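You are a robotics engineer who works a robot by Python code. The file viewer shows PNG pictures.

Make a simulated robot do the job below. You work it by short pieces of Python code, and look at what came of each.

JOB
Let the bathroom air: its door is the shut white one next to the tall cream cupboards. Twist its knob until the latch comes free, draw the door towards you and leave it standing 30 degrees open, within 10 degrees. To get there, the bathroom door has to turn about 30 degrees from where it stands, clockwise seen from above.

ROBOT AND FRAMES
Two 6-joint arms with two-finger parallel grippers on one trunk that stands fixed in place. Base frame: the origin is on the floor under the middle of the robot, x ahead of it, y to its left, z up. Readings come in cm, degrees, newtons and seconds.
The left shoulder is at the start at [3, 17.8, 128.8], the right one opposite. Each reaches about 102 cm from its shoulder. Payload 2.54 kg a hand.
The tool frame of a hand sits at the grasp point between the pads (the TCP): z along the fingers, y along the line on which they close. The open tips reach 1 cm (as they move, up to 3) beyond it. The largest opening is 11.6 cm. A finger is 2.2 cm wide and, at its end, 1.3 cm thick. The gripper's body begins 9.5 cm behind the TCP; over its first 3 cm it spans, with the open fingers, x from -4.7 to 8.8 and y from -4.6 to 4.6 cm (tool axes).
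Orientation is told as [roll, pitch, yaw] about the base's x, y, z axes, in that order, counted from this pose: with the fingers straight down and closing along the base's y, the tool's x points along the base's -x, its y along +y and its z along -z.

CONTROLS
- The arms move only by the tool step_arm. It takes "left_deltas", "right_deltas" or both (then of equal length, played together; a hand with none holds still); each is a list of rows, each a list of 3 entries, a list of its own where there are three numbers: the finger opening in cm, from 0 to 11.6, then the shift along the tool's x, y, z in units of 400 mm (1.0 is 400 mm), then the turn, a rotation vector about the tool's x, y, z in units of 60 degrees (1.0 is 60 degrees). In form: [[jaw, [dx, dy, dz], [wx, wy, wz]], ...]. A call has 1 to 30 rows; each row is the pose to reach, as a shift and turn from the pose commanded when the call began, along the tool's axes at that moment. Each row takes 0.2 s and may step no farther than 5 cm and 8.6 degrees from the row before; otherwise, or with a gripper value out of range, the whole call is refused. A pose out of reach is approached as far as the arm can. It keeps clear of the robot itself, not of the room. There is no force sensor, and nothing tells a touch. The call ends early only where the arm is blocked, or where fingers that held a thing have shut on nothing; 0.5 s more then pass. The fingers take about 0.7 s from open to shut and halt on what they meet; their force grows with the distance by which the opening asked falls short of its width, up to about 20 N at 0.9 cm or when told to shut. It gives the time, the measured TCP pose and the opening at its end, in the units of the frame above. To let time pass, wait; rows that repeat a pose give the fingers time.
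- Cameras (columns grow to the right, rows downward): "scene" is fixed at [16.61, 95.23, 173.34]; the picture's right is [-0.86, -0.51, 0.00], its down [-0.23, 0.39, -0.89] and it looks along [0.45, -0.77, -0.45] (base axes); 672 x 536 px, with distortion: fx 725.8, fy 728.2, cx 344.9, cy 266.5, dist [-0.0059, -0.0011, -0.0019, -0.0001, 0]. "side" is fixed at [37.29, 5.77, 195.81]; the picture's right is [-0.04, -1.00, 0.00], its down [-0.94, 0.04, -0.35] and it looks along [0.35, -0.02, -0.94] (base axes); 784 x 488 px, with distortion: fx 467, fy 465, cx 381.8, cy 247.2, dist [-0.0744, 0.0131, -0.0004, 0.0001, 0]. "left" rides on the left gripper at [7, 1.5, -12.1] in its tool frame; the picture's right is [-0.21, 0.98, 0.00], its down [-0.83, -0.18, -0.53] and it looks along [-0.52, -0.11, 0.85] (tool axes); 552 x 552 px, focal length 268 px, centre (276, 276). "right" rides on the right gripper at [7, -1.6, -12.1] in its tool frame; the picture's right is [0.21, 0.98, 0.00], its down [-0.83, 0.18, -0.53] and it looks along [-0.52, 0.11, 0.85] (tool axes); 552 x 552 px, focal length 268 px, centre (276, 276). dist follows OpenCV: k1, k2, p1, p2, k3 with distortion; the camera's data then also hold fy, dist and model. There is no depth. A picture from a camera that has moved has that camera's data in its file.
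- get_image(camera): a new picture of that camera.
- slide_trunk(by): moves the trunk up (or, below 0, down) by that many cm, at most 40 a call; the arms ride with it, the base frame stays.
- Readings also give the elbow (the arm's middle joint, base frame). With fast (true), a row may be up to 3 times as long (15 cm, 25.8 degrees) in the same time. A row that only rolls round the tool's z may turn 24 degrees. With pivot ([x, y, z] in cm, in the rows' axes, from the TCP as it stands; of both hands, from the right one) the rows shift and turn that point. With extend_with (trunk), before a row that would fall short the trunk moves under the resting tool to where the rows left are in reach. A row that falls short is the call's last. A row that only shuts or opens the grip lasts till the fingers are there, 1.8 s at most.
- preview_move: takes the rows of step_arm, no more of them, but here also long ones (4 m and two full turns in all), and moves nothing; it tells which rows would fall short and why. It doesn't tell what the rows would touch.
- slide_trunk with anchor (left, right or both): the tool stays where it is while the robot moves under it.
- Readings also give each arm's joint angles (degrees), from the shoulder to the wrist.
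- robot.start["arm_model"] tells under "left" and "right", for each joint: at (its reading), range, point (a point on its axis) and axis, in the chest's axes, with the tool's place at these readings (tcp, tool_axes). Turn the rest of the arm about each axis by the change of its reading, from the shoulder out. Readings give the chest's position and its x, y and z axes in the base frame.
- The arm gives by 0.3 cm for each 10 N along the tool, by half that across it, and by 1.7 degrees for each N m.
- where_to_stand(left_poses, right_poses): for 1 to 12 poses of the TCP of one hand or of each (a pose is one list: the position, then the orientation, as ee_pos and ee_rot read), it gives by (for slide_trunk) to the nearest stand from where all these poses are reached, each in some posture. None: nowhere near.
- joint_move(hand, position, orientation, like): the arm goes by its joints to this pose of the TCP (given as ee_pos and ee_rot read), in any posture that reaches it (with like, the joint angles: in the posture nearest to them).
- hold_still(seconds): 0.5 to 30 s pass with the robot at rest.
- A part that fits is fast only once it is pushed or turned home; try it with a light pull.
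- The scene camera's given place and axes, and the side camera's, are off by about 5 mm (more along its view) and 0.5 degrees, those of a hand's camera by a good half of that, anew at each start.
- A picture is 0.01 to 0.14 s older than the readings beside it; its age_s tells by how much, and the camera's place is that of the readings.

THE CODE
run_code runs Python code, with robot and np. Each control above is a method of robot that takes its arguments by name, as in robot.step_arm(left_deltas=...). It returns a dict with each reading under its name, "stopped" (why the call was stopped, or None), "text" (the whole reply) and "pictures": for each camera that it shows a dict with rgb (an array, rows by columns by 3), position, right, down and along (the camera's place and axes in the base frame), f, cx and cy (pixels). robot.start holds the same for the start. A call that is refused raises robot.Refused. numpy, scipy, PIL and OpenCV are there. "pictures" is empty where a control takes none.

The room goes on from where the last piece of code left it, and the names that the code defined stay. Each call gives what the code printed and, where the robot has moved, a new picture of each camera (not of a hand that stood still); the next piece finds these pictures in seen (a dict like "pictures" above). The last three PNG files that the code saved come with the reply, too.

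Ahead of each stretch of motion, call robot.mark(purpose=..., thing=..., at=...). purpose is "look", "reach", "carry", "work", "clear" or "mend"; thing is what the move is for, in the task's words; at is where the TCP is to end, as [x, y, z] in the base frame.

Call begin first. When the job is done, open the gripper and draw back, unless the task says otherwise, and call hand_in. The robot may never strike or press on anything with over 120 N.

Request:
begin()

```text
The code runs in /workdir/runs/start0.
time_s: 0.0
left_ee_pos: [49.66, 16.24, 120.74]
left_ee_rot: [0.0, 0.1, 0.0]
left_grip_width: 11.59
left_joint angles: [-1.9, 14.5, 0.0, 122.4, 0.0, 89.9, 1.9]
left_elbow: [11.84, 17.37, 163.0]
right_ee_pos: [41.5, -19.56, 120.7]
right_ee_rot: [0.0, 0.0, 0.0]
right_grip_width: 11.63
right_joint angles: [2.6, 2.4, 0.0, 125.1, 0.0, 89.9, -2.6]
right_elbow: [4.43, -17.76, 163.98]
trunk travel left (down, up): [-33.6, 20.4]
chest position: [0.22, 0.03, 128.68]
chest axes: [[1.0, 0.0, -0.0023], [0.0, 1.0, 0.0001], [0.0023, -0.0001, 1.0]]
at 0 s; pictures: scene, right, left, side
```

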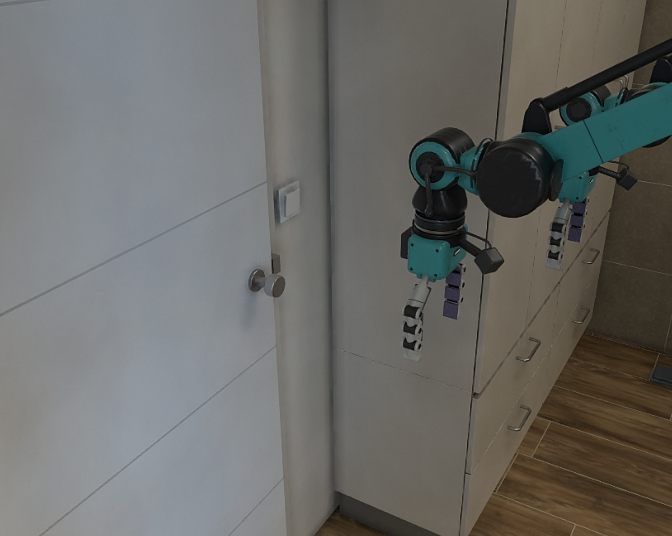

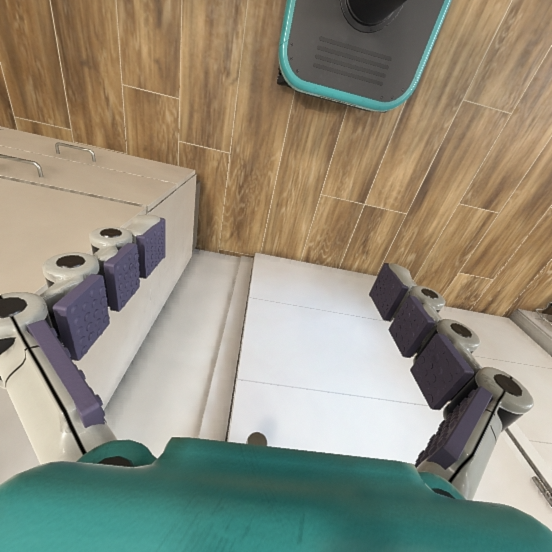

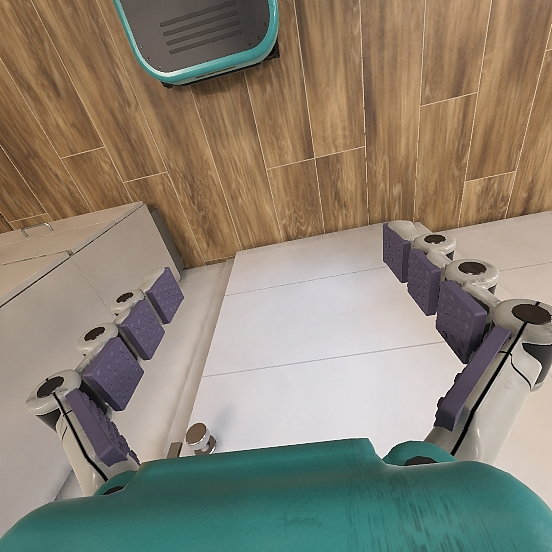

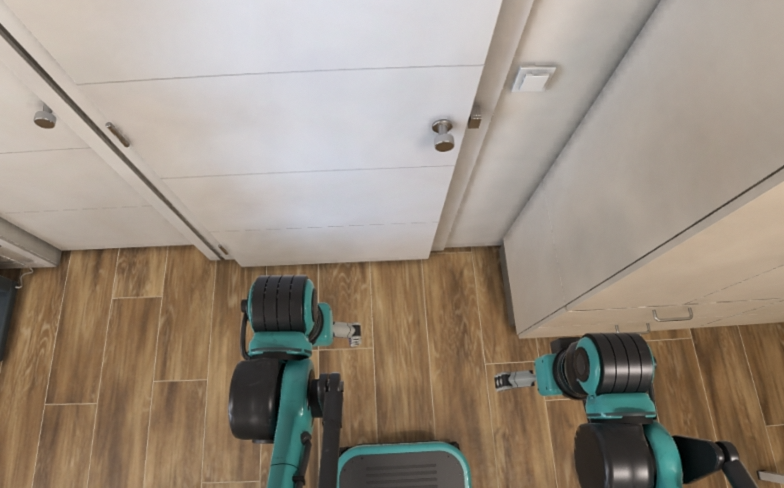

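```python
import cv2, json
from PIL import Image
S=robot.start
print(S.keys())
print(S['arm_model'])
for k,p in S['pictures'].items():
    print(k,{a:(b if a!='rgb' else b.shape) for a,b in p.items()})
def crop(p,box,sc,name):
    im=Image.fromarray(p['rgb']).crop(box)
    im=im.resize((im.width*sc,im.height*sc),Image.BICUBIC); im.save(name)
P=S['pictures']
crop(P['scene'],(230,240,310,320),10,'a.png')
crop(P['side'],(415,95,495,175),10,'b.png')
crop(P['left'],(155,405,235,485),10,'c.png')
```

```text
dict_keys(['stopped', 'text', 'time_s', 'left_ee_pos', 'left_ee_rot', 'left_grip_width', 'left_joint angles', 'left_elbow', 'right_ee_pos', 'right_ee_rot', 'right_grip_width', 'right_joint angles', 'right_elbow', 'trunk travel left (down, up)', 'chest position', 'chest axes', 'pictures', 'arm_model'])
{'left': {'at': [-1.88, 14.5, 0.0, 122.41, -0.01, 89.92, 1.88], 'range': [[-129.0, 129.0], [-52.0, 84.0], [0.0, 0.0], [28.0, 167.0], [-164.0, 164.0], [-115.0, 115.0], [-172.0, 172.0]], 'point': [[2.74, 17.82, -16.24], [2.71, 17.82, 0.14], [5.34, 17.74, 10.41], [11.48, 17.54, 34.39], [39.06, 16.63, 16.96], [49.05, 16.3, 16.98], [49.08, 16.3, 10.48]], 'axis': [[-0.0023, 0.0001, 1.0], [0.0, 0.0, 0.0], [0.0, 0.0, 0.0], [0.0, 0.0, 0.0], [-0.9995, 0.0328, -0.0023], [0.0328, 0.9995, 0.0001], [-0.0037, 0.0, 1.0]], 'slides': [False, False, False, False, False, False, False], 'tcp': [49.14, 16.3, -7.52], 'tool_axes': [[-1.0, 0.0001, -0.0037], [0.0, 1.0, 0.0], [0.0037, 0.0, -1.0]]}, 'right': {'at': [2.6, 2.42, 0.0, 125.13, 0.0, 89.91, -2.6], 'range': [[-129.0, 129.0], [-52.0, 84.0], [0.0, 0.0], [28.0, 167.0], [-164.0, 164.0], [-115.0, 115.0], [-172.0, 172.0]], 'point': [[2.74, -17.8, -16.24], [2.71, -17.8, 0.14], [3.13, -17.82, 10.74], [4.12, -17.87, 35.47], [30.83, -19.08, 16.75], [40.82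, -19.53, 16.77], [40.84, -19.53, 10.27]], 'axis': [[0.0023, -0.0001, -1.0], [0.0, 0.0, 0.0], [0.0, 0.0, 0.0], [0.0, 0.0, 0.0], [0.999, -0.0453, 0.0023], [0.0453, 0.999, 0.0001], [0.0039, -0.0001, -1.0]], 'slides': [False, False, False, False, False, False, False], 'tcp': [40.91, -19.53, -7.73], 'tool_axes': [[-1.0, -0.0001, -0.0039], [-0.0001, 1.0, -0.0001], [0.0039, -0.0001, -1.0]]}}
scene {'position': array([ 16.61,  95.23, 173.34]), 'right': array([-0.8608, -0.509 ,  0.    ]), 'down': array([-0.2286,  0.3866, -0.8935]), 'along': array([ 0.4548, -0.7691, -0.4491]), 'f': 725.8, 'cx': 344.9, 'cy': 266.5, 'fy': 728.2, 'dist': array([-0.0059, -0.0011, -0.0019, -0.0001,  0.    ]), 'model': 'radial', 'age_s': 0.044, 'rgb': (536, 672, 3)}
right {'position': array([ 34.39, -21.08, 132.75]), 'right': array([-2.146e-01,  9.767e-01, -8.000e-04]), 'down': array([0.8259, 0.1819, 0.5336]), 'along': array([ 0.5214,  0.1138, -0.8457]), 'f': 267.5, 'cx': 276.0, 'cy': 276.0, 'age_s': 0.052, 'rgb': (552, 552, 3)}
left {'position': array([ 42.75,  17.72, 132.93]), 'right': array([ 2.139e-01,  9.769e-01, -5.000e-04]), 'down': array([ 0.8262, -0.1807,  0.5335]), 'along': array([ 0.5211, -0.1145, -0.8458]), 'f': 267.5, 'cx': 276.0, 'cy': 276.0, 'age_s': 0.052, 'rgb': (552, 552, 3)}
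side {'position': array([ 37.29,   5.77, 195.81]), 'right': array([-0.0439, -0.999 ,  0.    ]), 'down': array([-0.9368,  0.0412, -0.3475]), 'along': array([ 0.3471, -0.0153, -0.9377]), 'f': 467.0, 'cx': 381.8, 'cy': 247.2, 'fy': 465.0, 'dist': array([-0.0744,  0.0131, -0.0004,  0.0001,  0.    ]), 'model': 'radial', 'age_s': 0.066, 'rgb': (488, 784, 3)}
at 0 s; pictures: a.png, b.png, c.png
```

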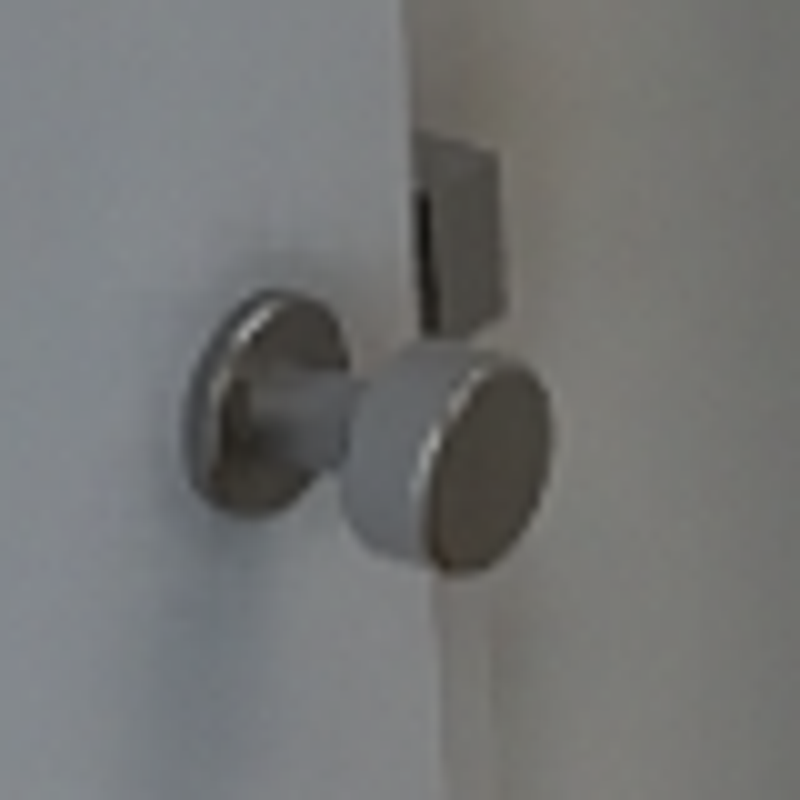

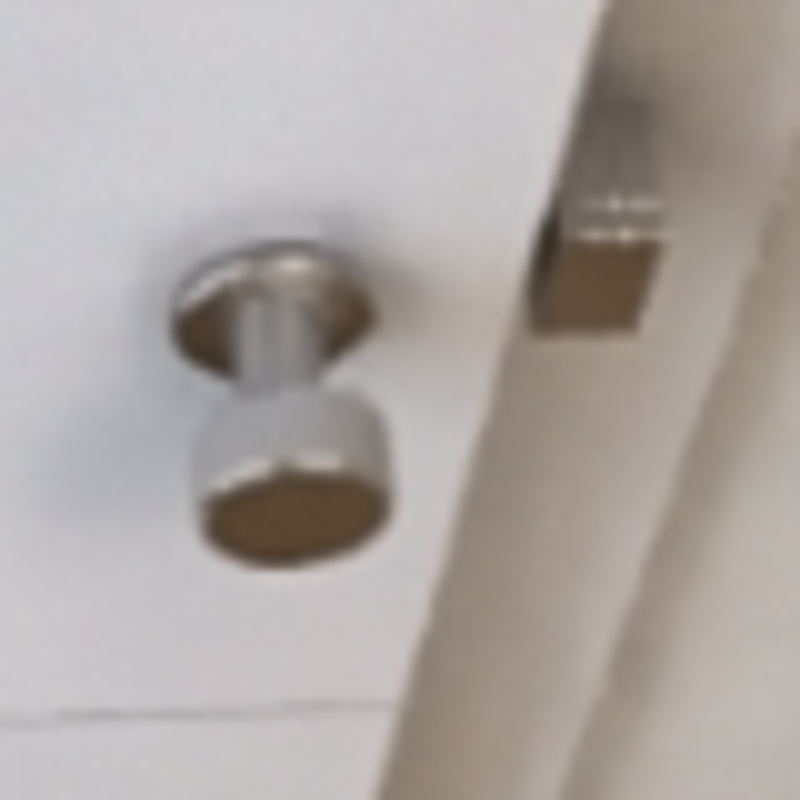

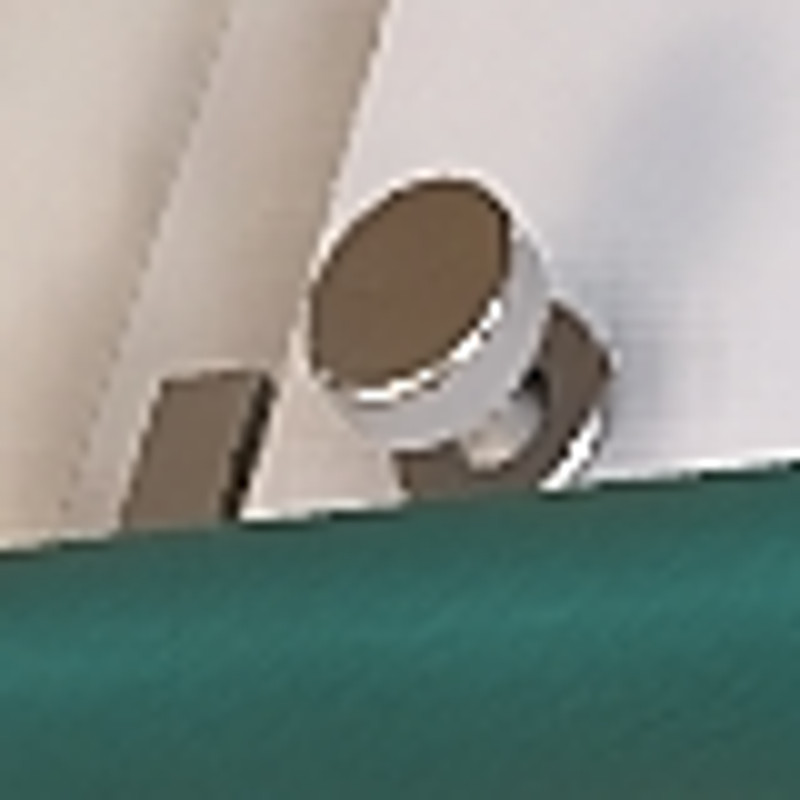

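```python
def Kd(p):
    K=np.array([[p['f'],0,p['cx']],[0,p.get('fy',p['f']),p['cy']],[0,0,1.]])
    return K,np.array(p.get('dist',np.zeros(5)),float)
def ray(p,uv):
    K,d=Kd(p)
    n=cv2.undistortPoints(np.array([[uv]],float),K,d)[0,0]
    v=n[0]*p['right']+n[1]*p['down']+p['along']
    return np.array(p['position']),v/np.linalg.norm(v)
def proj(p,X):
    K,d=Kd(p)
    X=np.atleast_2d(X)-p['position']
    c=X@np.array([p['right'],p['down'],p['along']]).T
    return cv2.projectPoints(c,np.zeros(3),np.zeros(3),K,d)[0][:,0]
def tri(obs):
    A=np.zeros((3,3));b=np.zeros(3);rs=[]
    for p,uv in obs:
        o,v=ray(p,uv);M=np.eye(3)-np.outer(v,v);A+=M;b+=M@o;rs.append((o,M))
    X=np.linalg.solve(A,b)
    return X,[round(np.linalg.norm(M@(X-o)),2) for o,M in rs]
def onz(p,uv,z=0):
    o,v=ray(p,uv);return o+v*(z-o[2])/v[2]
np.set_printoptions(precision=2,suppress=True)
print('face',tri([(P['scene'],(230+48.8,240+46.8)),(P['side'],(415+29.5,95+51.8)),(P['left'],(155+41.0,405+28.7))]))
print('rose',tri([(P['scene'],(230+27.8,240+40.8)),(P['side'],(415+27.4,95+32.3))]))
for uv in [(241,267),(429,259)]: print('side floor',onz(P['side'],uv,1))
print('left',onz(P['left'],(236,251),1),onz(P['left'],(383,222),1),onz(P['left'],(545,212),0))
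print('right',onz(P['right'],(255,253),1),onz(P['right'],(375,275),1))
crop(P['side'],(70,90,170,190),8,'a.png')
crop(P['side'],(180,200,280,300),8,'b.png')
crop(P['right'],(452,400,552,552),6,'c.png')
```

```text
face (array([ 95.8 , -11.3 , 102.75]), [np.float64(0.49), np.float64(0.21), np.float64(0.31)])
rose (array([101.37, -11.56, 102.29]), [np.float64(0.34), np.float64(0.34)])
side floor [102.78  65.03   1.  ]
side floor [102.92 -17.96   1.  ]
left [103.43 -18.18   1.  ] [103.6   60.98   1.  ] [116.25 142.07   0.  ]
right [103.44 -17.9    1.  ] [102.58  52.66   1.  ]
at 0 s; pictures: a.png, b.png, c.png
```

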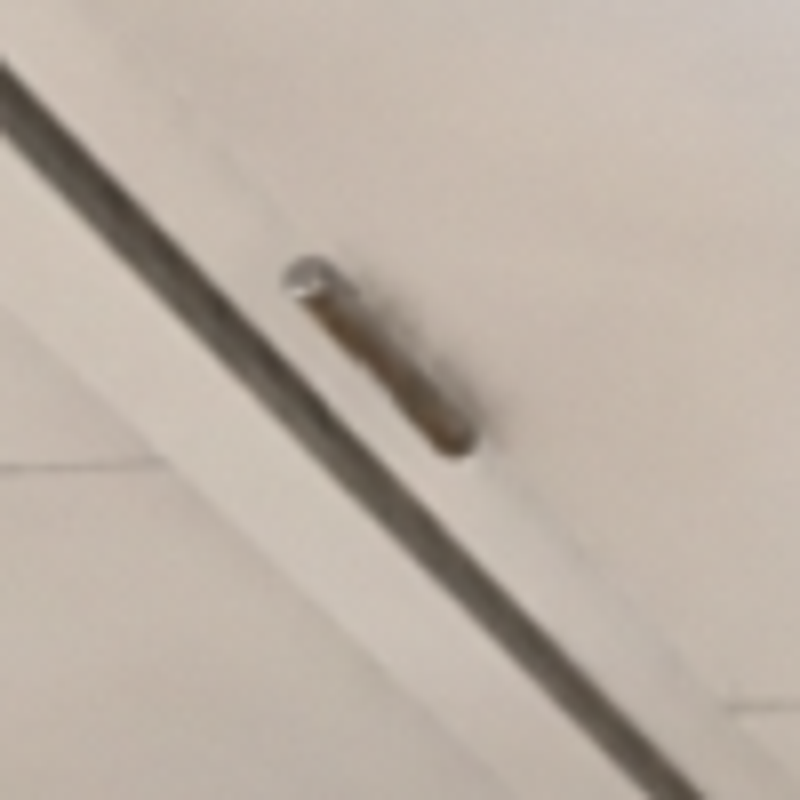

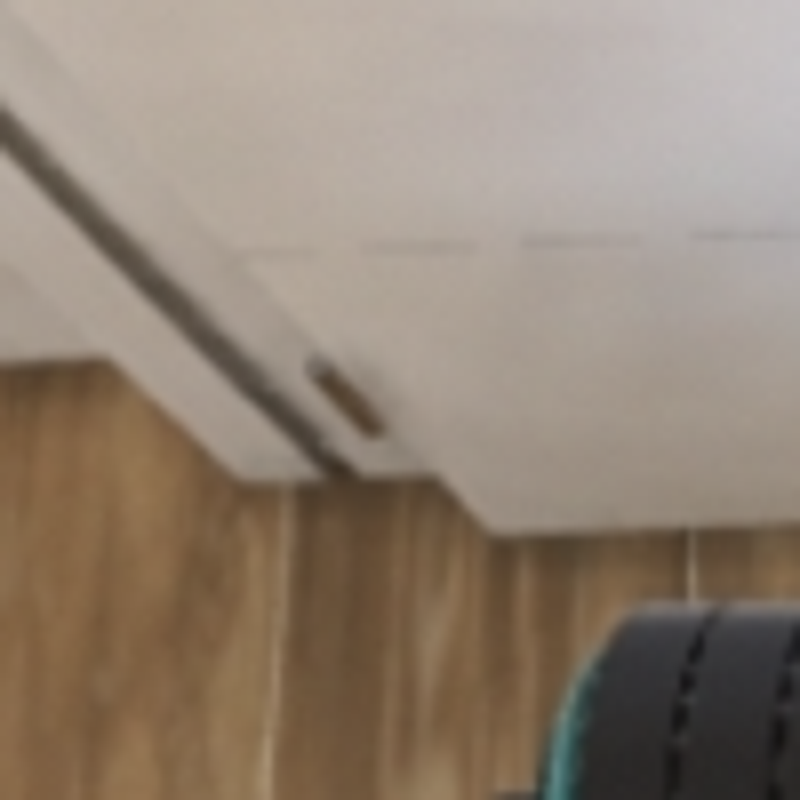

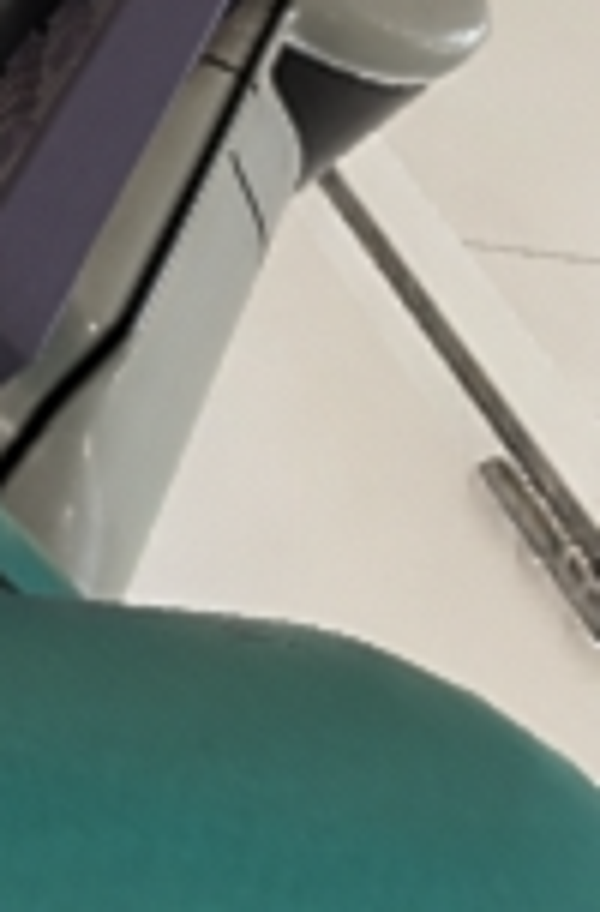

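```python
def onx(p,uv,x):
    o,v=ray(p,uv);return o+v*(x-o[0])/v[0]
print('hinge bottom',tri([(P['side'],(70+455/8,90+437/8)),(P['right'],(452+490/6,400+468/6))]))
for x in (100.5,101.5,102.5):
    print(x,[onx(P['side'],uv,x) for uv in [(70+310/8,90+278/8),(70+455/8,90+437/8),(180+318/8,200+368/8),(180+375/8,200+428/8)]])
# grooves
print(tri([(P['side'],(484,65)),(P['scene'],(266.5,182))]))
print(tri([(P['side'],(455,165)),(P['scene'],(275,346)),(P['left'],(202,376.5)),(P['right'],(237.5,379))]))
print(tri([(P['side'],(439,221.5)),(P['scene'],(283,479)),(P['left'],(225,295)),(P['right'],(250,297))]))
for uv in [(78,84),(280,72),(484,65)]: print(onz(P['side'],uv,123))
for uv in [(162,178),(455,165)]: print(onz(P['side'],uv,82.5))
for uv in [(202,376.5),(440,343)]: print(onz(P['left'],uv,82.5))
for uv in [(0,315),(266.5,182)]: print(onz(P['scene'],uv,123))
print('knob width',onx(P['side'],(415+19.5,95+51.8),95.8),onx(P['side'],(415+39.5,95+50.8),95.8))
print('cupboard',onz(P['side'],(517,335),10),onz(P['side'],(503,241),10),onz(P['right'],(196,171),10))
print('switch',tri([(P['side'],(534,81)),(P['scene'],(292,203))]))
from scipy.spatial.transform import Rotation as Rot
R0=np.diag([-1.,1,-1])
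def rpy2R(r): return Rot.from_euler('xyz',r,degrees=True).as_matrix()@R0
def R2rpy(R): return Rot.from_matrix(R@R0.T).as_euler('xyz',degrees=True)
print(rpy2R([0,-90,0]))
```

```text
hinge bottom (array([101.96,  64.91, 100.75]), [np.float64(0.1), np.float64(0.1)])
100.5 [array([100.5 ,  63.74, 110.87]), array([100.5 ,  63.71, 102.76]), array([100.5 ,  63.7 ,  33.51]), array([100.5 ,  63.64,  25.09])]
101.5 [array([101.5 ,  64.66, 109.53]), array([101.5 ,  64.63, 101.28]), array([101.5 ,  64.62,  30.95]), array([101.5 ,  64.55,  22.39])]
102.5 [array([102.5 ,  65.58, 108.19]), array([102.5 ,  65.54,  99.81]), array([102.5 ,  65.54,  28.38]), array([102.5 ,  65.47,  19.68])]
(array([102.33, -17.64, 122.09]), [np.float64(0.31), np.float64(0.31)])
(array([102.47, -17.55,  82.62]), [np.float64(0.24), np.float64(0.58), np.float64(0.35), np.float64(0.15)])
(array([102.37, -17.43,  42.81]), [np.float64(0.45), np.float64(0.85), np.float64(0.49), np.float64(0.07)])
[101.84  63.79 123.  ]
[101.93  22.94 123.  ]
[101.92 -17.31 123.  ]
[102.58  64.31  82.5 ]
[102.79 -17.49  82.5 ]
[103.11 -17.66  82.5 ]
[103.56  48.8   82.5 ]
[100.57  45.7  123.  ]
[100.28 -15.35 123.  ]
knob width [ 95.8   -8.98 103.27] [ 95.8  -13.6  103.41]
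cupboard [ 66.12 -49.62  10.  ] [106.63 -49.27  10.  ] [ 64.81 -50.13  10.  ]
switch (array([106.13, -31.57, 112.06]), [np.float64(0.51), np.float64(0.51)])
[[-0.  0.  1.]
 [ 0.  1.  0.]
 [-1.  0. -0.]]
at 0 s; pictures: none, as the robot has not moved
```

```python
H=np.array([101.9,65.0,0]); KN=np.array([97.0,-11.3,102.7])
def Rz(a): return Rot.from_euler('z',a,degrees=True).as_matrix()
def Rx(a): return Rot.from_euler('x',a,degrees=True).as_matrix()
RG=np.array([[0,1,0],[0,0,1],[1,0,0.]]).T   # camera on the left, fingers close vertically
print(RG,np.linalg.det(RG),R2rpy(RG))
def doorpose(a,tw=0,back=0):
    R=Rz(-a)@RG@Rz(tw)
    return H+Rz(-a)@(KN-H)-back*R[:,2],R
ps=[doorpose(0,0,10),doorpose(0),doorpose(0,-60),doorpose(5,-60),doorpose(15),doorpose(22),doorpose(30),doorpose(31,0,9)]
L=[[*map(float,p),*map(float,R2rpy(R))] for p,R in ps]
print(np.array(L))
print(robot.where_to_stand(left_poses=L)['text'])
print(robot.where_to_stand(left_poses=L[:-1])['text'])
print(robot.where_to_stand(right_poses=L)['text'])
```

```text
[[0. 0. 1.]
 [1. 0. 0.]
 [0. 1. 0.]] 1.0 [ 90.   0. -90.]
[[  87.    -11.3   102.7    90.      0.    -90.  ]
 [  97.    -11.3   102.7    90.      0.    -90.  ]
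 [  97.    -11.3   102.7    90.    -60.    -90.  ]
 [  90.37  -10.58  102.7    90.    -60.    -95.  ]
 [  77.42   -7.43  102.7    90.      0.   -105.  ]
 [  68.77   -3.91  102.7    90.      0.   -112.  ]
 [  59.51    1.37  102.7    90.      0.   -120.  ]
 [  50.69    6.76  102.7    90.      0.   -121.  ]]
by: None
by: None
by: -20.0
at 0 s; pictures: scene, side
```

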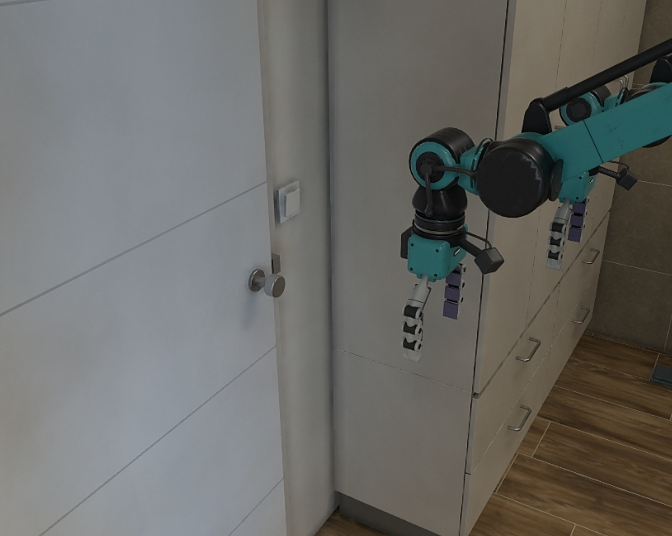

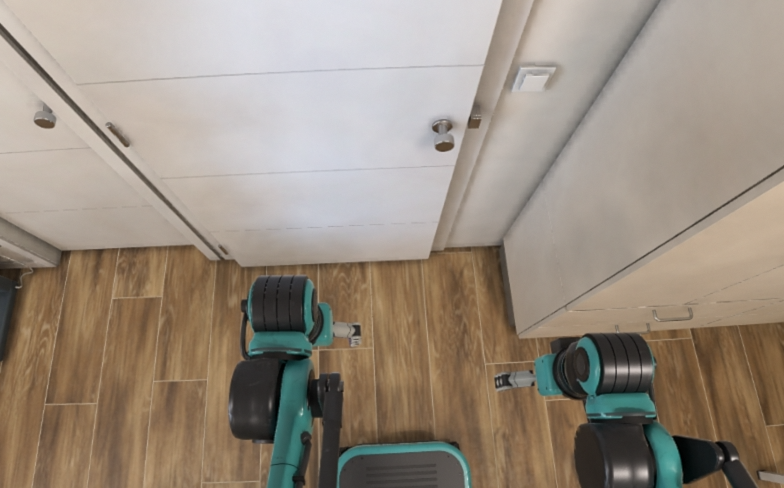

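```python
for l in L:
    print(np.array(l),robot.where_to_stand(left_poses=[l])['text'],'|',robot.where_to_stand(right_poses=[l])['text'])
def ik_pos(hand,p,R,zs):
    sh=np.array([3,17.8 if hand=='left' else -17.8,zs])
    w=p-24.6*R[:,2]; d=w-sh
    az=np.degrees(np.arctan2(d[1],d[0])); r=np.hypot(*d[:2])-10; h=d[2]; c=np.hypot(r,h)
    a,b=35.36,32.64
    dr=np.degrees(np.arctan2(r,h))
    j2=dr-np.degrees(np.arccos((a*a+c*c-b*b)/(2*a*c))); j4=dr+np.degrees(np.arccos((b*b+c*c-a*a)/(2*b*c)))
    z=Rz(-az)@R[:,2]
    return np.array([az,j2,j4,j4-j2,np.degrees(np.arctan2(z[1],-z[2])),np.degrees(np.arccos(z[0]))]),w
for hand in ('left','right'):
    for p,R in ps: print(hand,*ik_pos(hand,p,R,104))
```

```text
[ 87.  -11.3 102.7  90.    0.  -90. ] by: -20.0 | by: -10.0
[ 97.  -11.3 102.7  90.    0.  -90. ] by: None | by: -20.0
[ 97.  -11.3 102.7  90.  -60.  -90. ] by: None | by: -20.0
[ 90.37 -10.58 102.7   90.   -60.   -95.  ] by: -20.0 | by: -20.0
[  77.42   -7.43  102.7    90.      0.   -105.  ] by: 0.0 | by: 0.0
[  68.77   -3.91  102.7    90.      0.   -112.  ] by: -20.0 | by: -20.0
[  59.51    1.37  102.7    90.      0.   -120.  ] by: -30.0 | by: -20.0
[  50.69    6.76  102.7    90.      0.   -121.  ] by: -30.0 | by: -20.0
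left [-26.1   58.54 127.25  68.71  90.    26.1 ] [ 62.4 -11.3 102.7]
left [-22.75  75.5  108.12  32.63  90.    22.75] [ 72.4 -11.3 102.7]
left [-22.75  75.5  108.12  32.63  90.    22.75] [ 72.4 -11.3 102.7]
left [-22.66  61.39 123.95  62.56  90.    17.66] [ 65.86  -8.44 102.7 ]
left [-20.43  44.74 144.04  99.3   90.     5.43] [ 53.66  -1.06 102.7 ]
left [-16.21  36.67 155.33 118.65 -90.     5.79] [ 45.97   5.31 102.7 ]
left [ -6.69  30.5  166.72 136.22 -90.    23.31] [ 38.2   13.67 102.7 ]
left [  3.5   27.59 179.52 151.93 -90.    34.5 ] [ 29.6   19.43 102.7 ]
right [  6.24  50.64 136.63  85.99 -90.     6.24] [ 62.4 -11.3 102.7]
right [  5.35  63.9  121.1   57.2  -90.     5.35] [ 72.4 -11.3 102.7]
right [  5.35  63.9  121.1   57.2  -90.     5.35] [ 72.4 -11.3 102.7]
right [  8.47  55.13 131.24  76.11 -90.    13.47] [ 65.86  -8.44 102.7 ]
right [ 18.28  44.06 144.92 100.86 -90.    33.28] [ 53.66  -1.06 102.7 ]
right [ 28.27  39.95 150.49 110.54 -90.    50.27] [ 45.97   5.31 102.7 ]
right [ 41.8   38.64 152.37 113.72 -90.    71.8 ] [ 38.2   13.67 102.7 ]
right [ 54.45  37.46 154.12 116.66 -90.    85.45] [ 29.6   19.43 102.7 ]
at 0 s; pictures: scene, side
```

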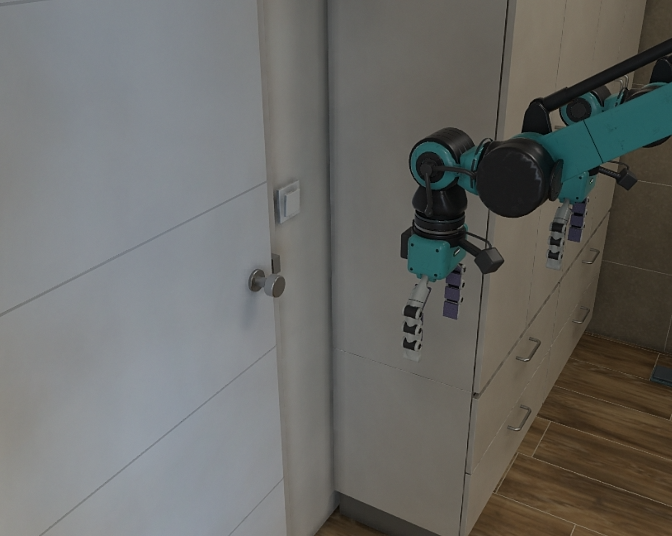

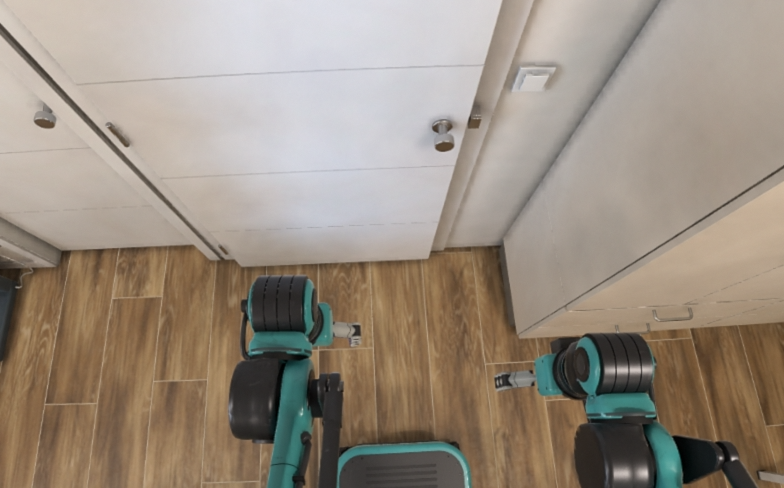

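```python
def Ry(a): return Rot.from_euler('y',a,degrees=True).as_matrix()
RB=rpy2R([0,-90,0])
RG=Rx(-90)@RB     # camera on the right, fingers close vertically
def rows_from(p0,R0_,poses,jaw):
    out=[]
    for i,(p,R) in enumerate(poses):
        j=jaw[i] if hasattr(jaw,'__len__') else jaw
        out.append([float(j),(R0_.T@(p-p0)/40).tolist(),(Rot.from_matrix(R0_.T@R).as_rotvec(degrees=True)/60).tolist()])
    return out
def steps(p0,R0_,poses):
    q=[(p0,R0_)]+list(poses)
    return np.array([[np.linalg.norm(b[0]-a[0]),np.degrees(Rot.from_matrix(a[1].T@b[1]).magnitude())] for a,b in zip(q,q[1:])]).max(0)
robot.mark(purpose='reach',thing='bathroom door knob',at=[97.0,-11.3,102.7])
r=robot.slide_trunk(by=-22); print(r['text'])
pr,Rr=np.array(r['right_ee_pos']),rpy2R(r['right_ee_rot'])
pl,Rl=np.array(r['left_ee_pos']),rpy2R(r['left_ee_rot'])
pg,_=doorpose(0,0,9)
N=22; RP=[];LP=[];J=[]
shl=np.array([3,17.8,0])
for i in range(1,N+1):
    t=i/N; s=0.35*t+0.65*(3*t*t-2*t**3)
    az=-2.6+(6.1+2.6)*s
    R=Rz(az)@Rx(-90*s*s)@Ry(90+(6.1-90)*s)@RB@Rz(-90*(s-s*s)-2.6*(1-s))
    RP.append((pr+(pg-pr)*s,R)); J.append(11.6+(8.0-11.6)*s)
    LP.append((shl+Rz(50*s)@(pl-shl),Rz(50*s)@Rl))
print(steps(pr,Rr,RP),steps(pl,Rl,LP),LP[-1][0],R2rpy(RP[0][1]),R2rpy(RP[-1][1]),R2rpy(RG))
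for p,R in RP[::3]: print(*ik_pos('right',p,R,106.8))
rr=rows_from(pr,Rr,RP,J); lr=rows_from(pl,Rl,LP,11.6)
print(robot.preview_move(left_deltas=lr,right_deltas=rr)['text'])
```

```text
time_s: 3.4
left_ee_pos: [49.62, 16.27, 98.97]
left_ee_rot: [0.0, 0.1, 0.0]
left_grip_width: 11.59
left_joint angles: [-1.9, 14.6, 0.0, 122.3, 0.0, 90.0, 1.9]
left_elbow: [12.02, 17.51, 141.11]
right_ee_pos: [41.46, -19.39, 98.68]
right_ee_rot: [0.0, 0.1, 0.0]
right_grip_width: 11.63
right_joint angles: [2.6, 2.4, 0.0, 125.1, 0.0, 90.0, -2.6]
right_elbow: [4.41, -17.65, 142.21]
trunk travel left (down, up): [-11.6, 42.4]
chest position: [0.3, -0.07, 106.8]
chest axes: [[1.0, 0.0, -0.0024], [0.0, 1.0, 0.0001], [0.0024, -0.0001, 1.0]]
[2.85 7.58] [2.45 3.01] [34.14 52.53 98.97] [-0.16 -1.66  1.87] [-90.  -0.  90.] [-90.   0.  90.]
[ -2.05   3.21 125.07 121.86  -0.05  88.34] [ 41.67 -19.18 123.35]
[  0.07   4.84 124.86 120.02  -1.59  79.95] [ 42.76 -17.75 123.38]
[  4.34   8.76 126.45 117.69  -8.27  68.2 ] [ 44.52 -14.65 122.36]
[  9.71  16.59 131.13 114.55 -23.09  56.04] [ 47.04 -10.26 119.22]
[ 13.1   28.54 137.88 109.34 -43.68  44.56] [ 50.52  -6.74 113.65]
[ 12.32  41.29 142.4  101.11 -63.46  31.05] [ 55.02  -6.44 107.51]
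[  8.88  50.52 141.62  91.1  -78.96  16.27] [ 59.87  -8.91 103.7 ]
[  6.14  55.09 138.21  83.12 -90.     6.14] [ 63.4 -11.3 102.7]
every row is in reach
at 3 s; pictures: scene, right, left, side
```

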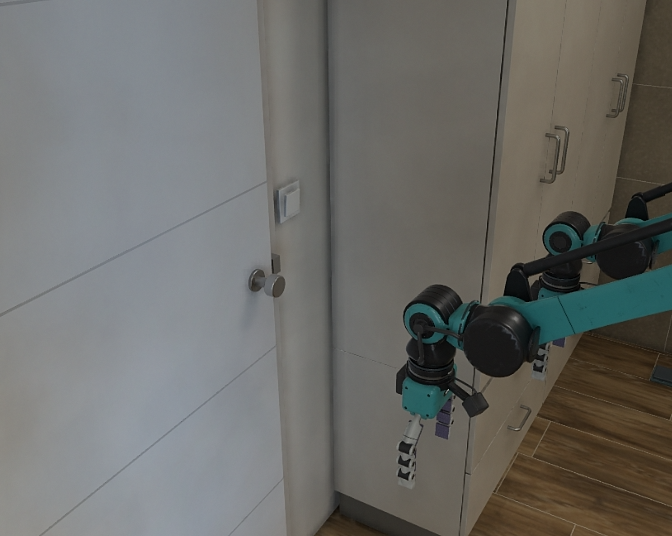

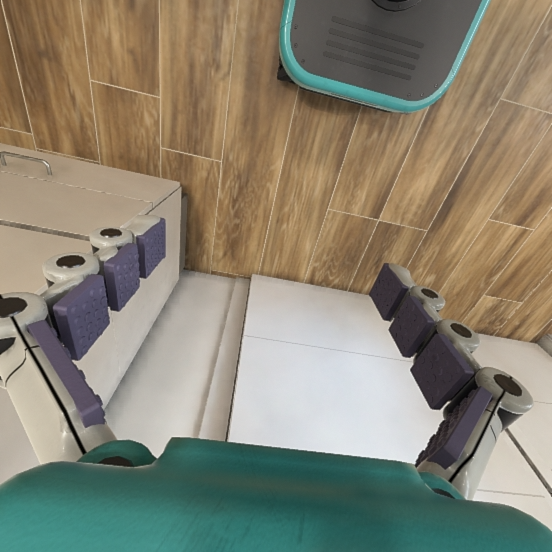

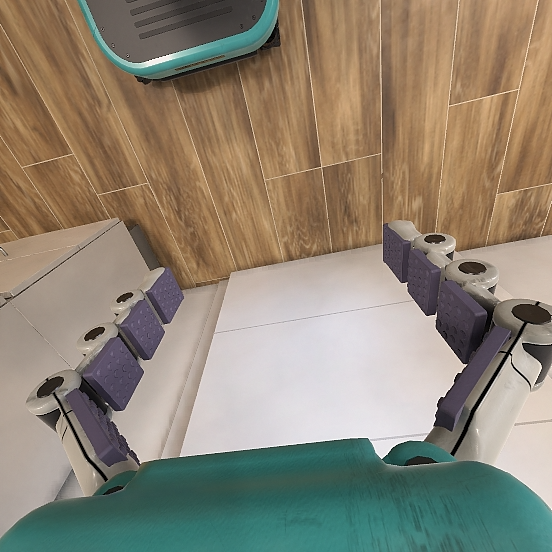

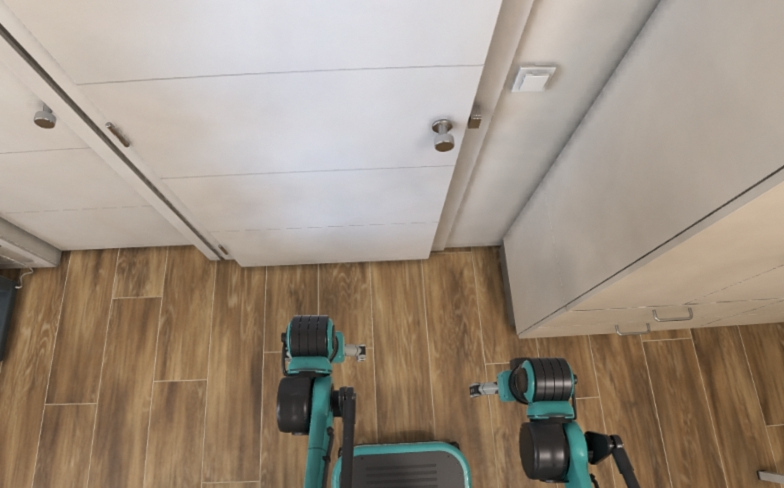

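```python
robot.mark(purpose='reach',thing='bathroom door knob',at=pg.tolist())
r=robot.step_arm(left_deltas=lr,right_deltas=rr); print(r['text'])
cmd=RP[-1]
```

```text
time_s: 9.6
left_ee_pos: [33.99, 52.42, 98.87]
left_ee_rot: [-0.1, 0.1, 49.7]
left_grip_width: 11.59
left_joint angles: [48.5, 14.2, 0.0, 122.3, 0.3, 90.0, 1.2]
left_elbow: [8.93, 24.29, 141.11]
right_ee_pos: [87.79, -11.37, 102.86]
right_ee_rot: [-89.8, -0.1, 90.2]
right_grip_width: 7.98
right_joint angles: [-5.9, 54.2, 0.0, 138.3, -91.1, 5.8, 1.3]
right_elbow: [31.64, -14.93, 127.35]
left joints allow a turn about the tool's z of: [170.0, -170.0]
right joints allow a turn about the tool's z of: [170.0, -180.0]
trunk travel left (down, up): [-11.6, 42.4]
chest position: [0.32, -0.06, 106.76]
chest axes: [[1.0, 0.0, -0.003], [0.0, 1.0, -0.0011], [0.003, 0.0011, 1.0]]
at 10 s; pictures: scene, right, left, side
```

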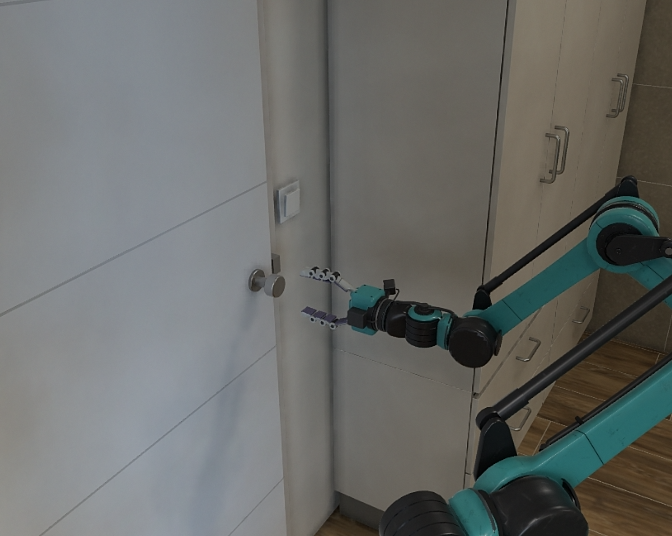

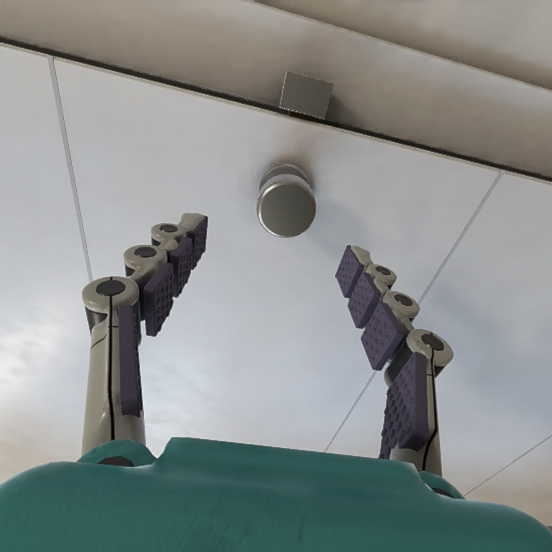

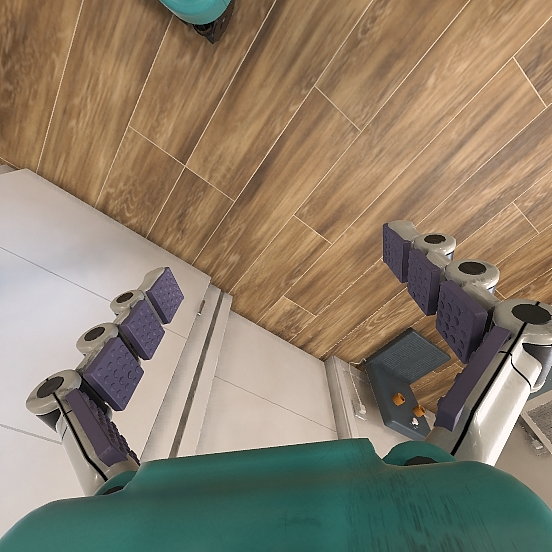

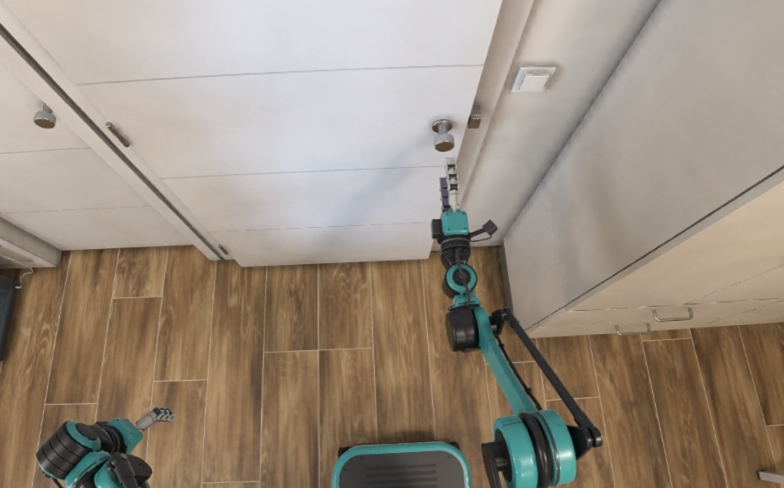

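```python
Q=dict(seen)
def overlay(p,box,sc,name,pts):
    im=np.array(Image.fromarray(p['rgb']).crop(box).resize(((box[2]-box[0])*sc,(box[3]-box[1])*sc),Image.BICUBIC))
    for u in proj(p,np.array(pts)):
        cv2.circle(im,(int(round((u[0]-box[0])*sc)),int(round((u[1]-box[1])*sc))),2,(255,0,0),-1)
    Image.fromarray(im).save(name)
circ=lambda c,rad:[np.array(c)+rad*np.array([0,np.cos(a),np.sin(a)]) for a in np.linspace(0,2*np.pi,24,endpoint=False)]
tp=np.array(r['right_ee_pos'])
pts=circ([95.8,-11.3,102.7],2.3)+[tp+[dx,0,dz] for dx in (-2,0,2) for dz in (-4,4)]
overlay(Q['right'],(200,55,380,255),5,'a.png',pts)
overlay(Q['scene'],(240,245,360,345),8,'b.png',pts)
overlay(Q['side'],(405,110,505,230),8,'c.png',pts)
print({a:b for a,b in Q['right'].items() if a!='rgb'})
print(tri([(Q['scene'],(278.8,286.8)),(Q['side'],(444.5,146.8)),(P['left'],(196,433.7)),(Q['right'],(287.5,209.5))]))
```

```text
{'position': array([ 75.9 , -18.59, 104.38]), 'right': array([-0.  , -0.21, -0.98]), 'down': array([-0.54,  0.83, -0.18]), 'along': array([ 0.84,  0.52, -0.11]), 'f': 267.5, 'cx': 276.0, 'cy': 276.0, 'age_s': 0.021}
(array([ 96.37, -11.79, 102.19]), [np.float64(0.52), np.float64(0.29), np.float64(0.55), np.float64(0.34)])
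at 10 s; pictures: a.png, b.png, c.png
```

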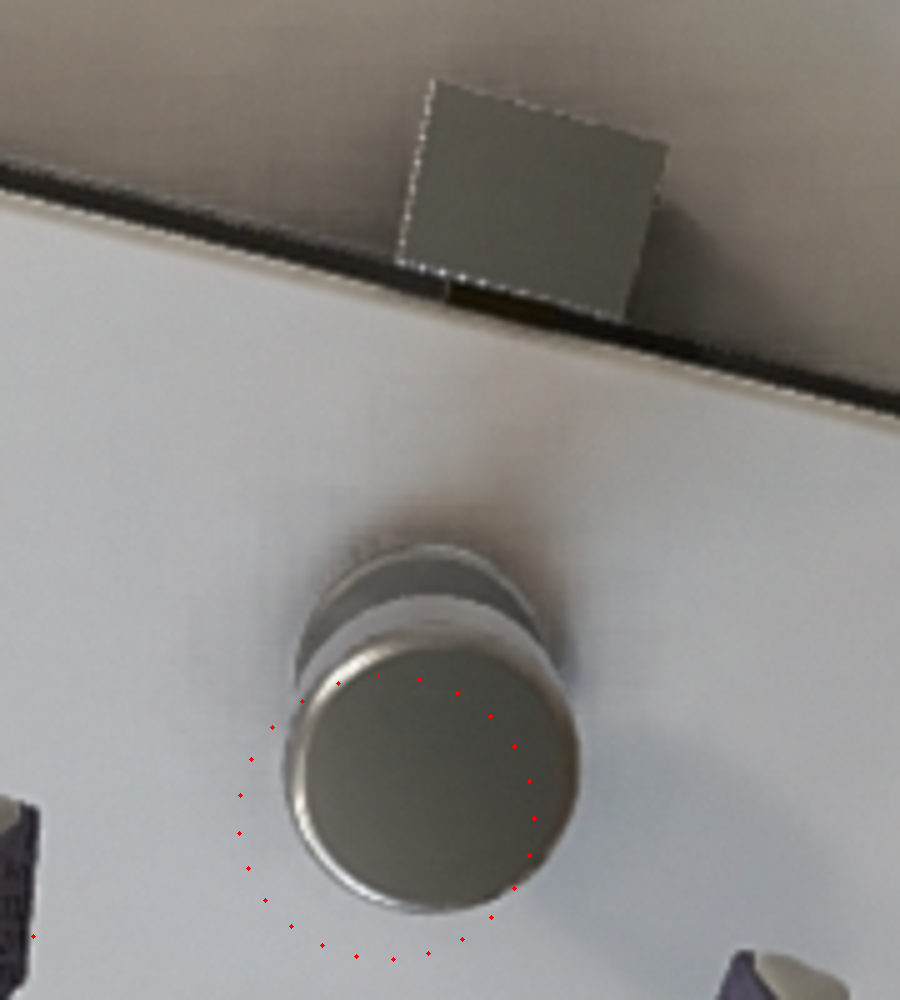

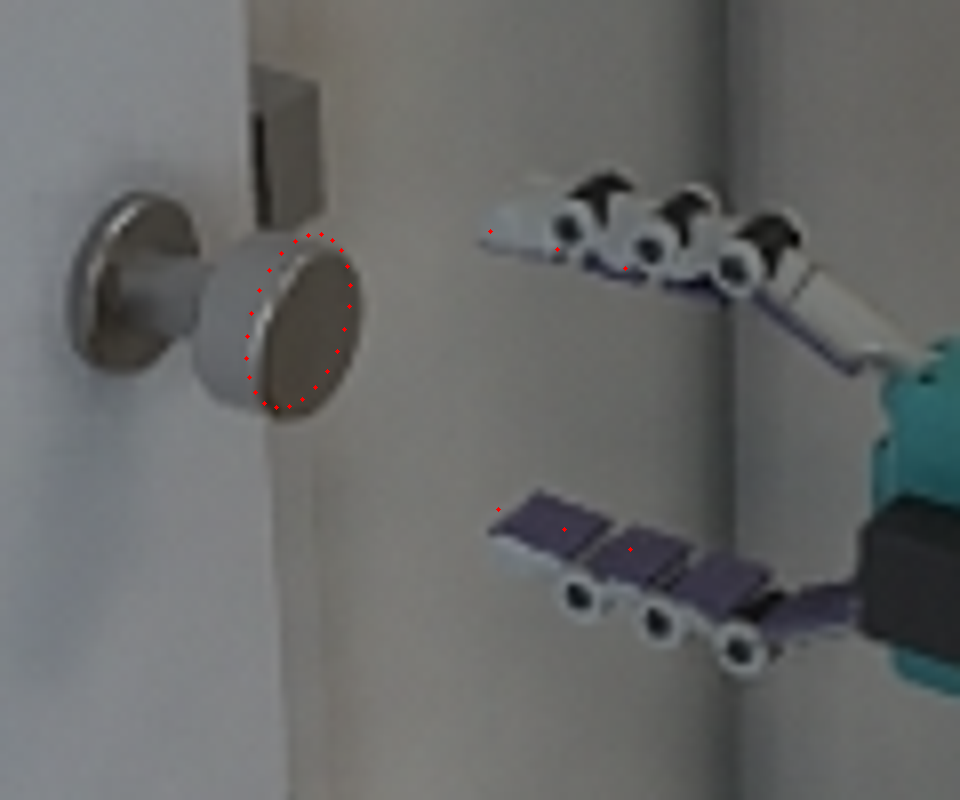

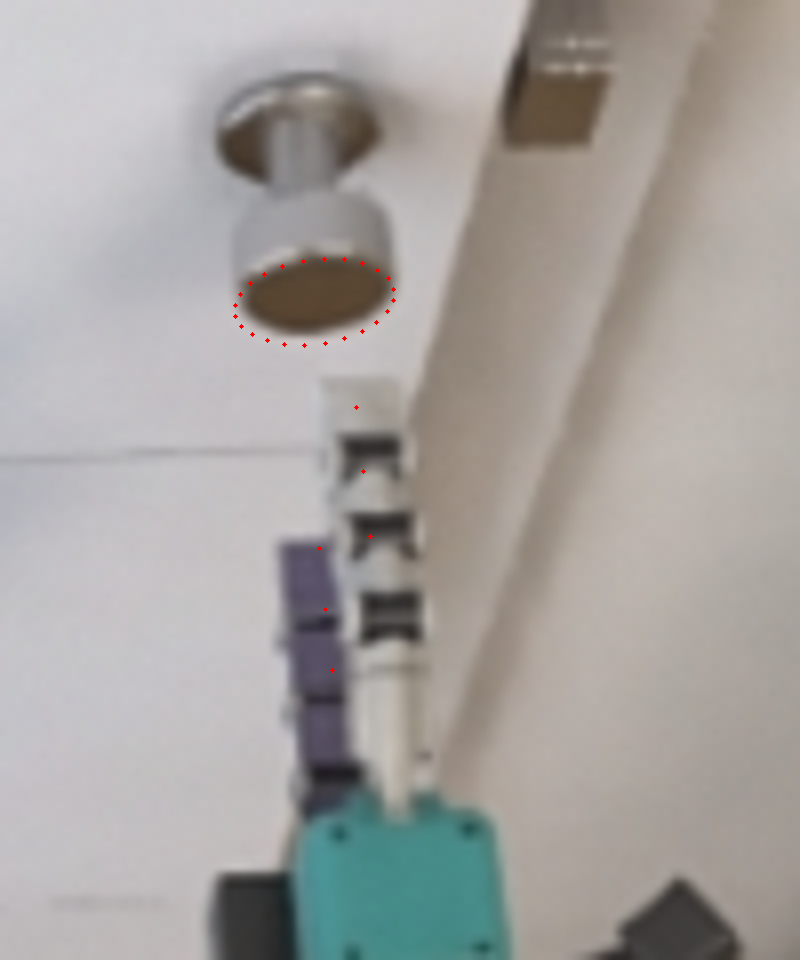

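```python
Rt=rpy2R(r['right_ee_rot'])
pts=[tp+Rt@np.array([a,b,c]) for a in (-1.1,1.1) for b in (-4,4) for c in (2.2,)]
overlay(Q['right'],(160,200,240,280),10,'a.png',pts)
overlay(Q['right'],(315,230,395,310),10,'b.png',pts)
for x in (96,96.4,96.8): print(onx(Q['right'],(287.2,209.8),x))
print(tri([(Q['right'],(50,56)),(P['side'],(484,65)),(P['scene'],(266.5,182))]))
print(tri([(Q['right'],(502,172)),(P['side'],(455,165)),(P['scene'],(275,346)),(P['left'],(202,376.5)),(P['right'],(237.5,379))]))
```

```text
[ 96.   -12.2  102.11]
[ 96.4  -12.07 102.06]
[ 96.8  -11.94 102.01]
(array([102.45, -17.89, 122.01]), [np.float64(0.25), np.float64(0.4), np.float64(0.28)])
(array([102.6 , -17.69,  82.45]), [np.float64(0.29), np.float64(0.29), np.float64(0.57), np.float64(0.41), np.float64(0.11)])
at 10 s; pictures: a.png, b.png
```

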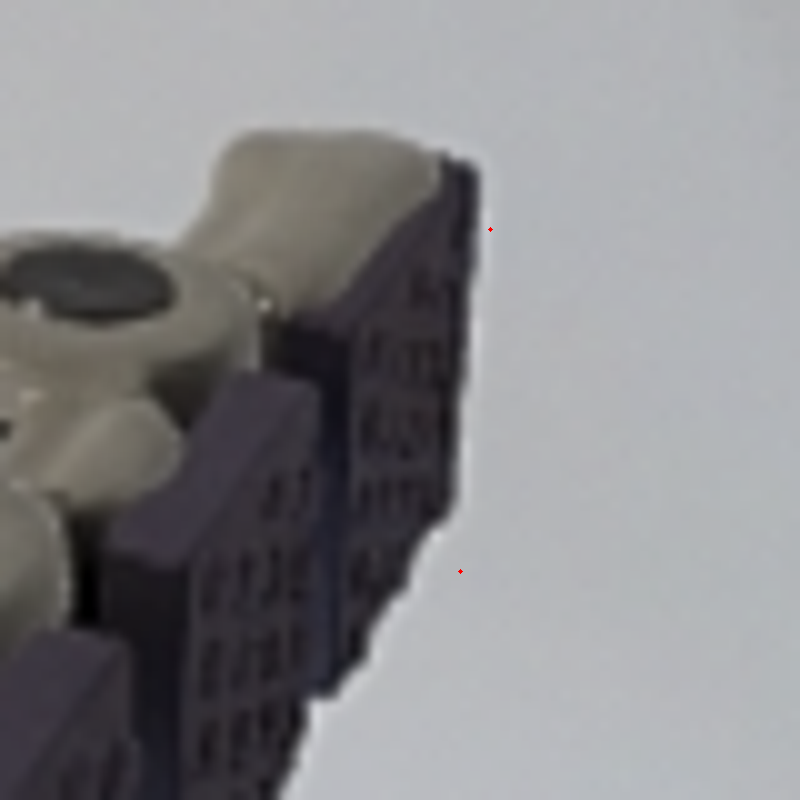

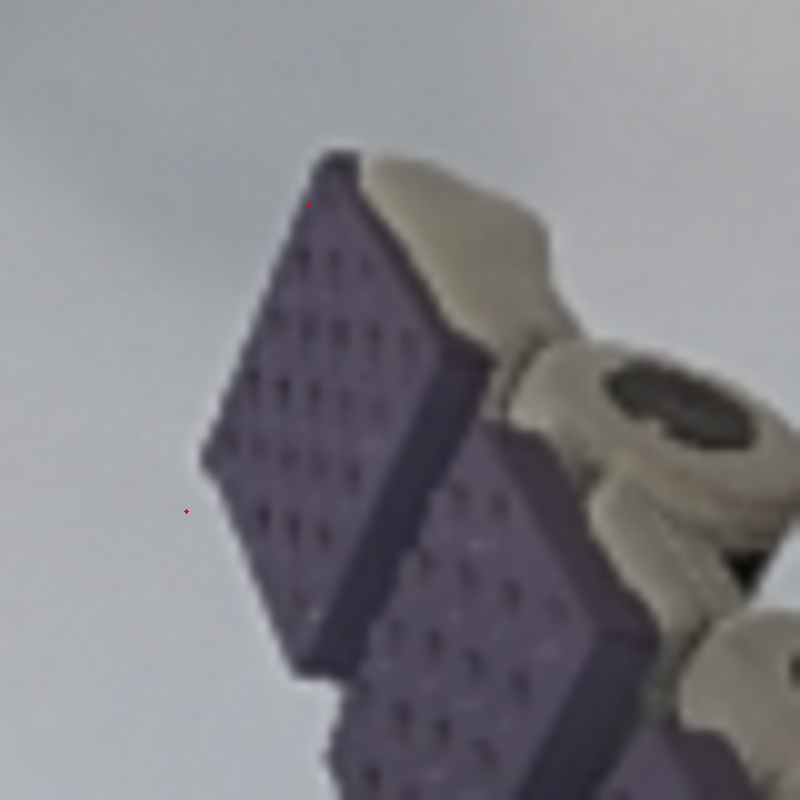

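```python
KN=np.array([97.6,-11.62,102.15])
ss=[0.15,0.38,0.62,0.83,0.95,1.0]
poses=[(tp+(KN-tp)*np.array([s,min(1,2*s),min(1,2*s)]),RG) for s in ss]+[(KN,RG)]
jaw=[8,8,7.6,7.2,6.8,6.4,0]
robot.mark(purpose='reach',thing='bathroom door knob',at=KN.tolist())
r=robot.step_arm(right_deltas=rows_from(tp,RG,poses,jaw)); print(r['text'])
cmd=(KN.copy(),RG.copy())
def look(b1=(170,20,400,340),b2=(240,245,340,335),b3=(405,95,505,205)):
    g={c:robot.get_image(camera=c)['pictures'][c] for c in ('right','scene','side')}
    crop(g['right'],b1,3,'a.png');crop(g['scene'],b2,8,'b.png');crop(g['side'],b3,8,'c.png')
    return g
G0=look()
```

```text
time_s: 12.2
left_ee_pos: [34.12, 52.44, 98.79]
left_ee_rot: [-0.1, 0.1, 49.7]
left_grip_width: 11.59
left_joint angles: [48.5, 14.1, 0.0, 122.2, 0.3, 90.0, 1.2]
left_elbow: [8.82, 24.36, 141.33]
right_ee_pos: [97.52, -11.69, 102.01]
right_ee_rot: [-89.8, 0.0, 90.2]
right_grip_width: 4.65
right_joint angles: [-4.9, 67.5, 0.0, 123.3, -91.8, 4.9, 1.9]
right_elbow: [35.39, -15.2, 120.37]
right joints allow a turn about the tool's z of: [170.0, -180.0]
trunk travel left (down, up): [-11.6, 42.4]
chest position: [0.41, 0.2, 106.66]
chest axes: [[1.0, 0.0, -0.0042], [0.0, 1.0, -0.0008], [0.0042, 0.0008, 1.0]]
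at 12 s; pictures: scene, right, side, a.png, b.png, c.png
```

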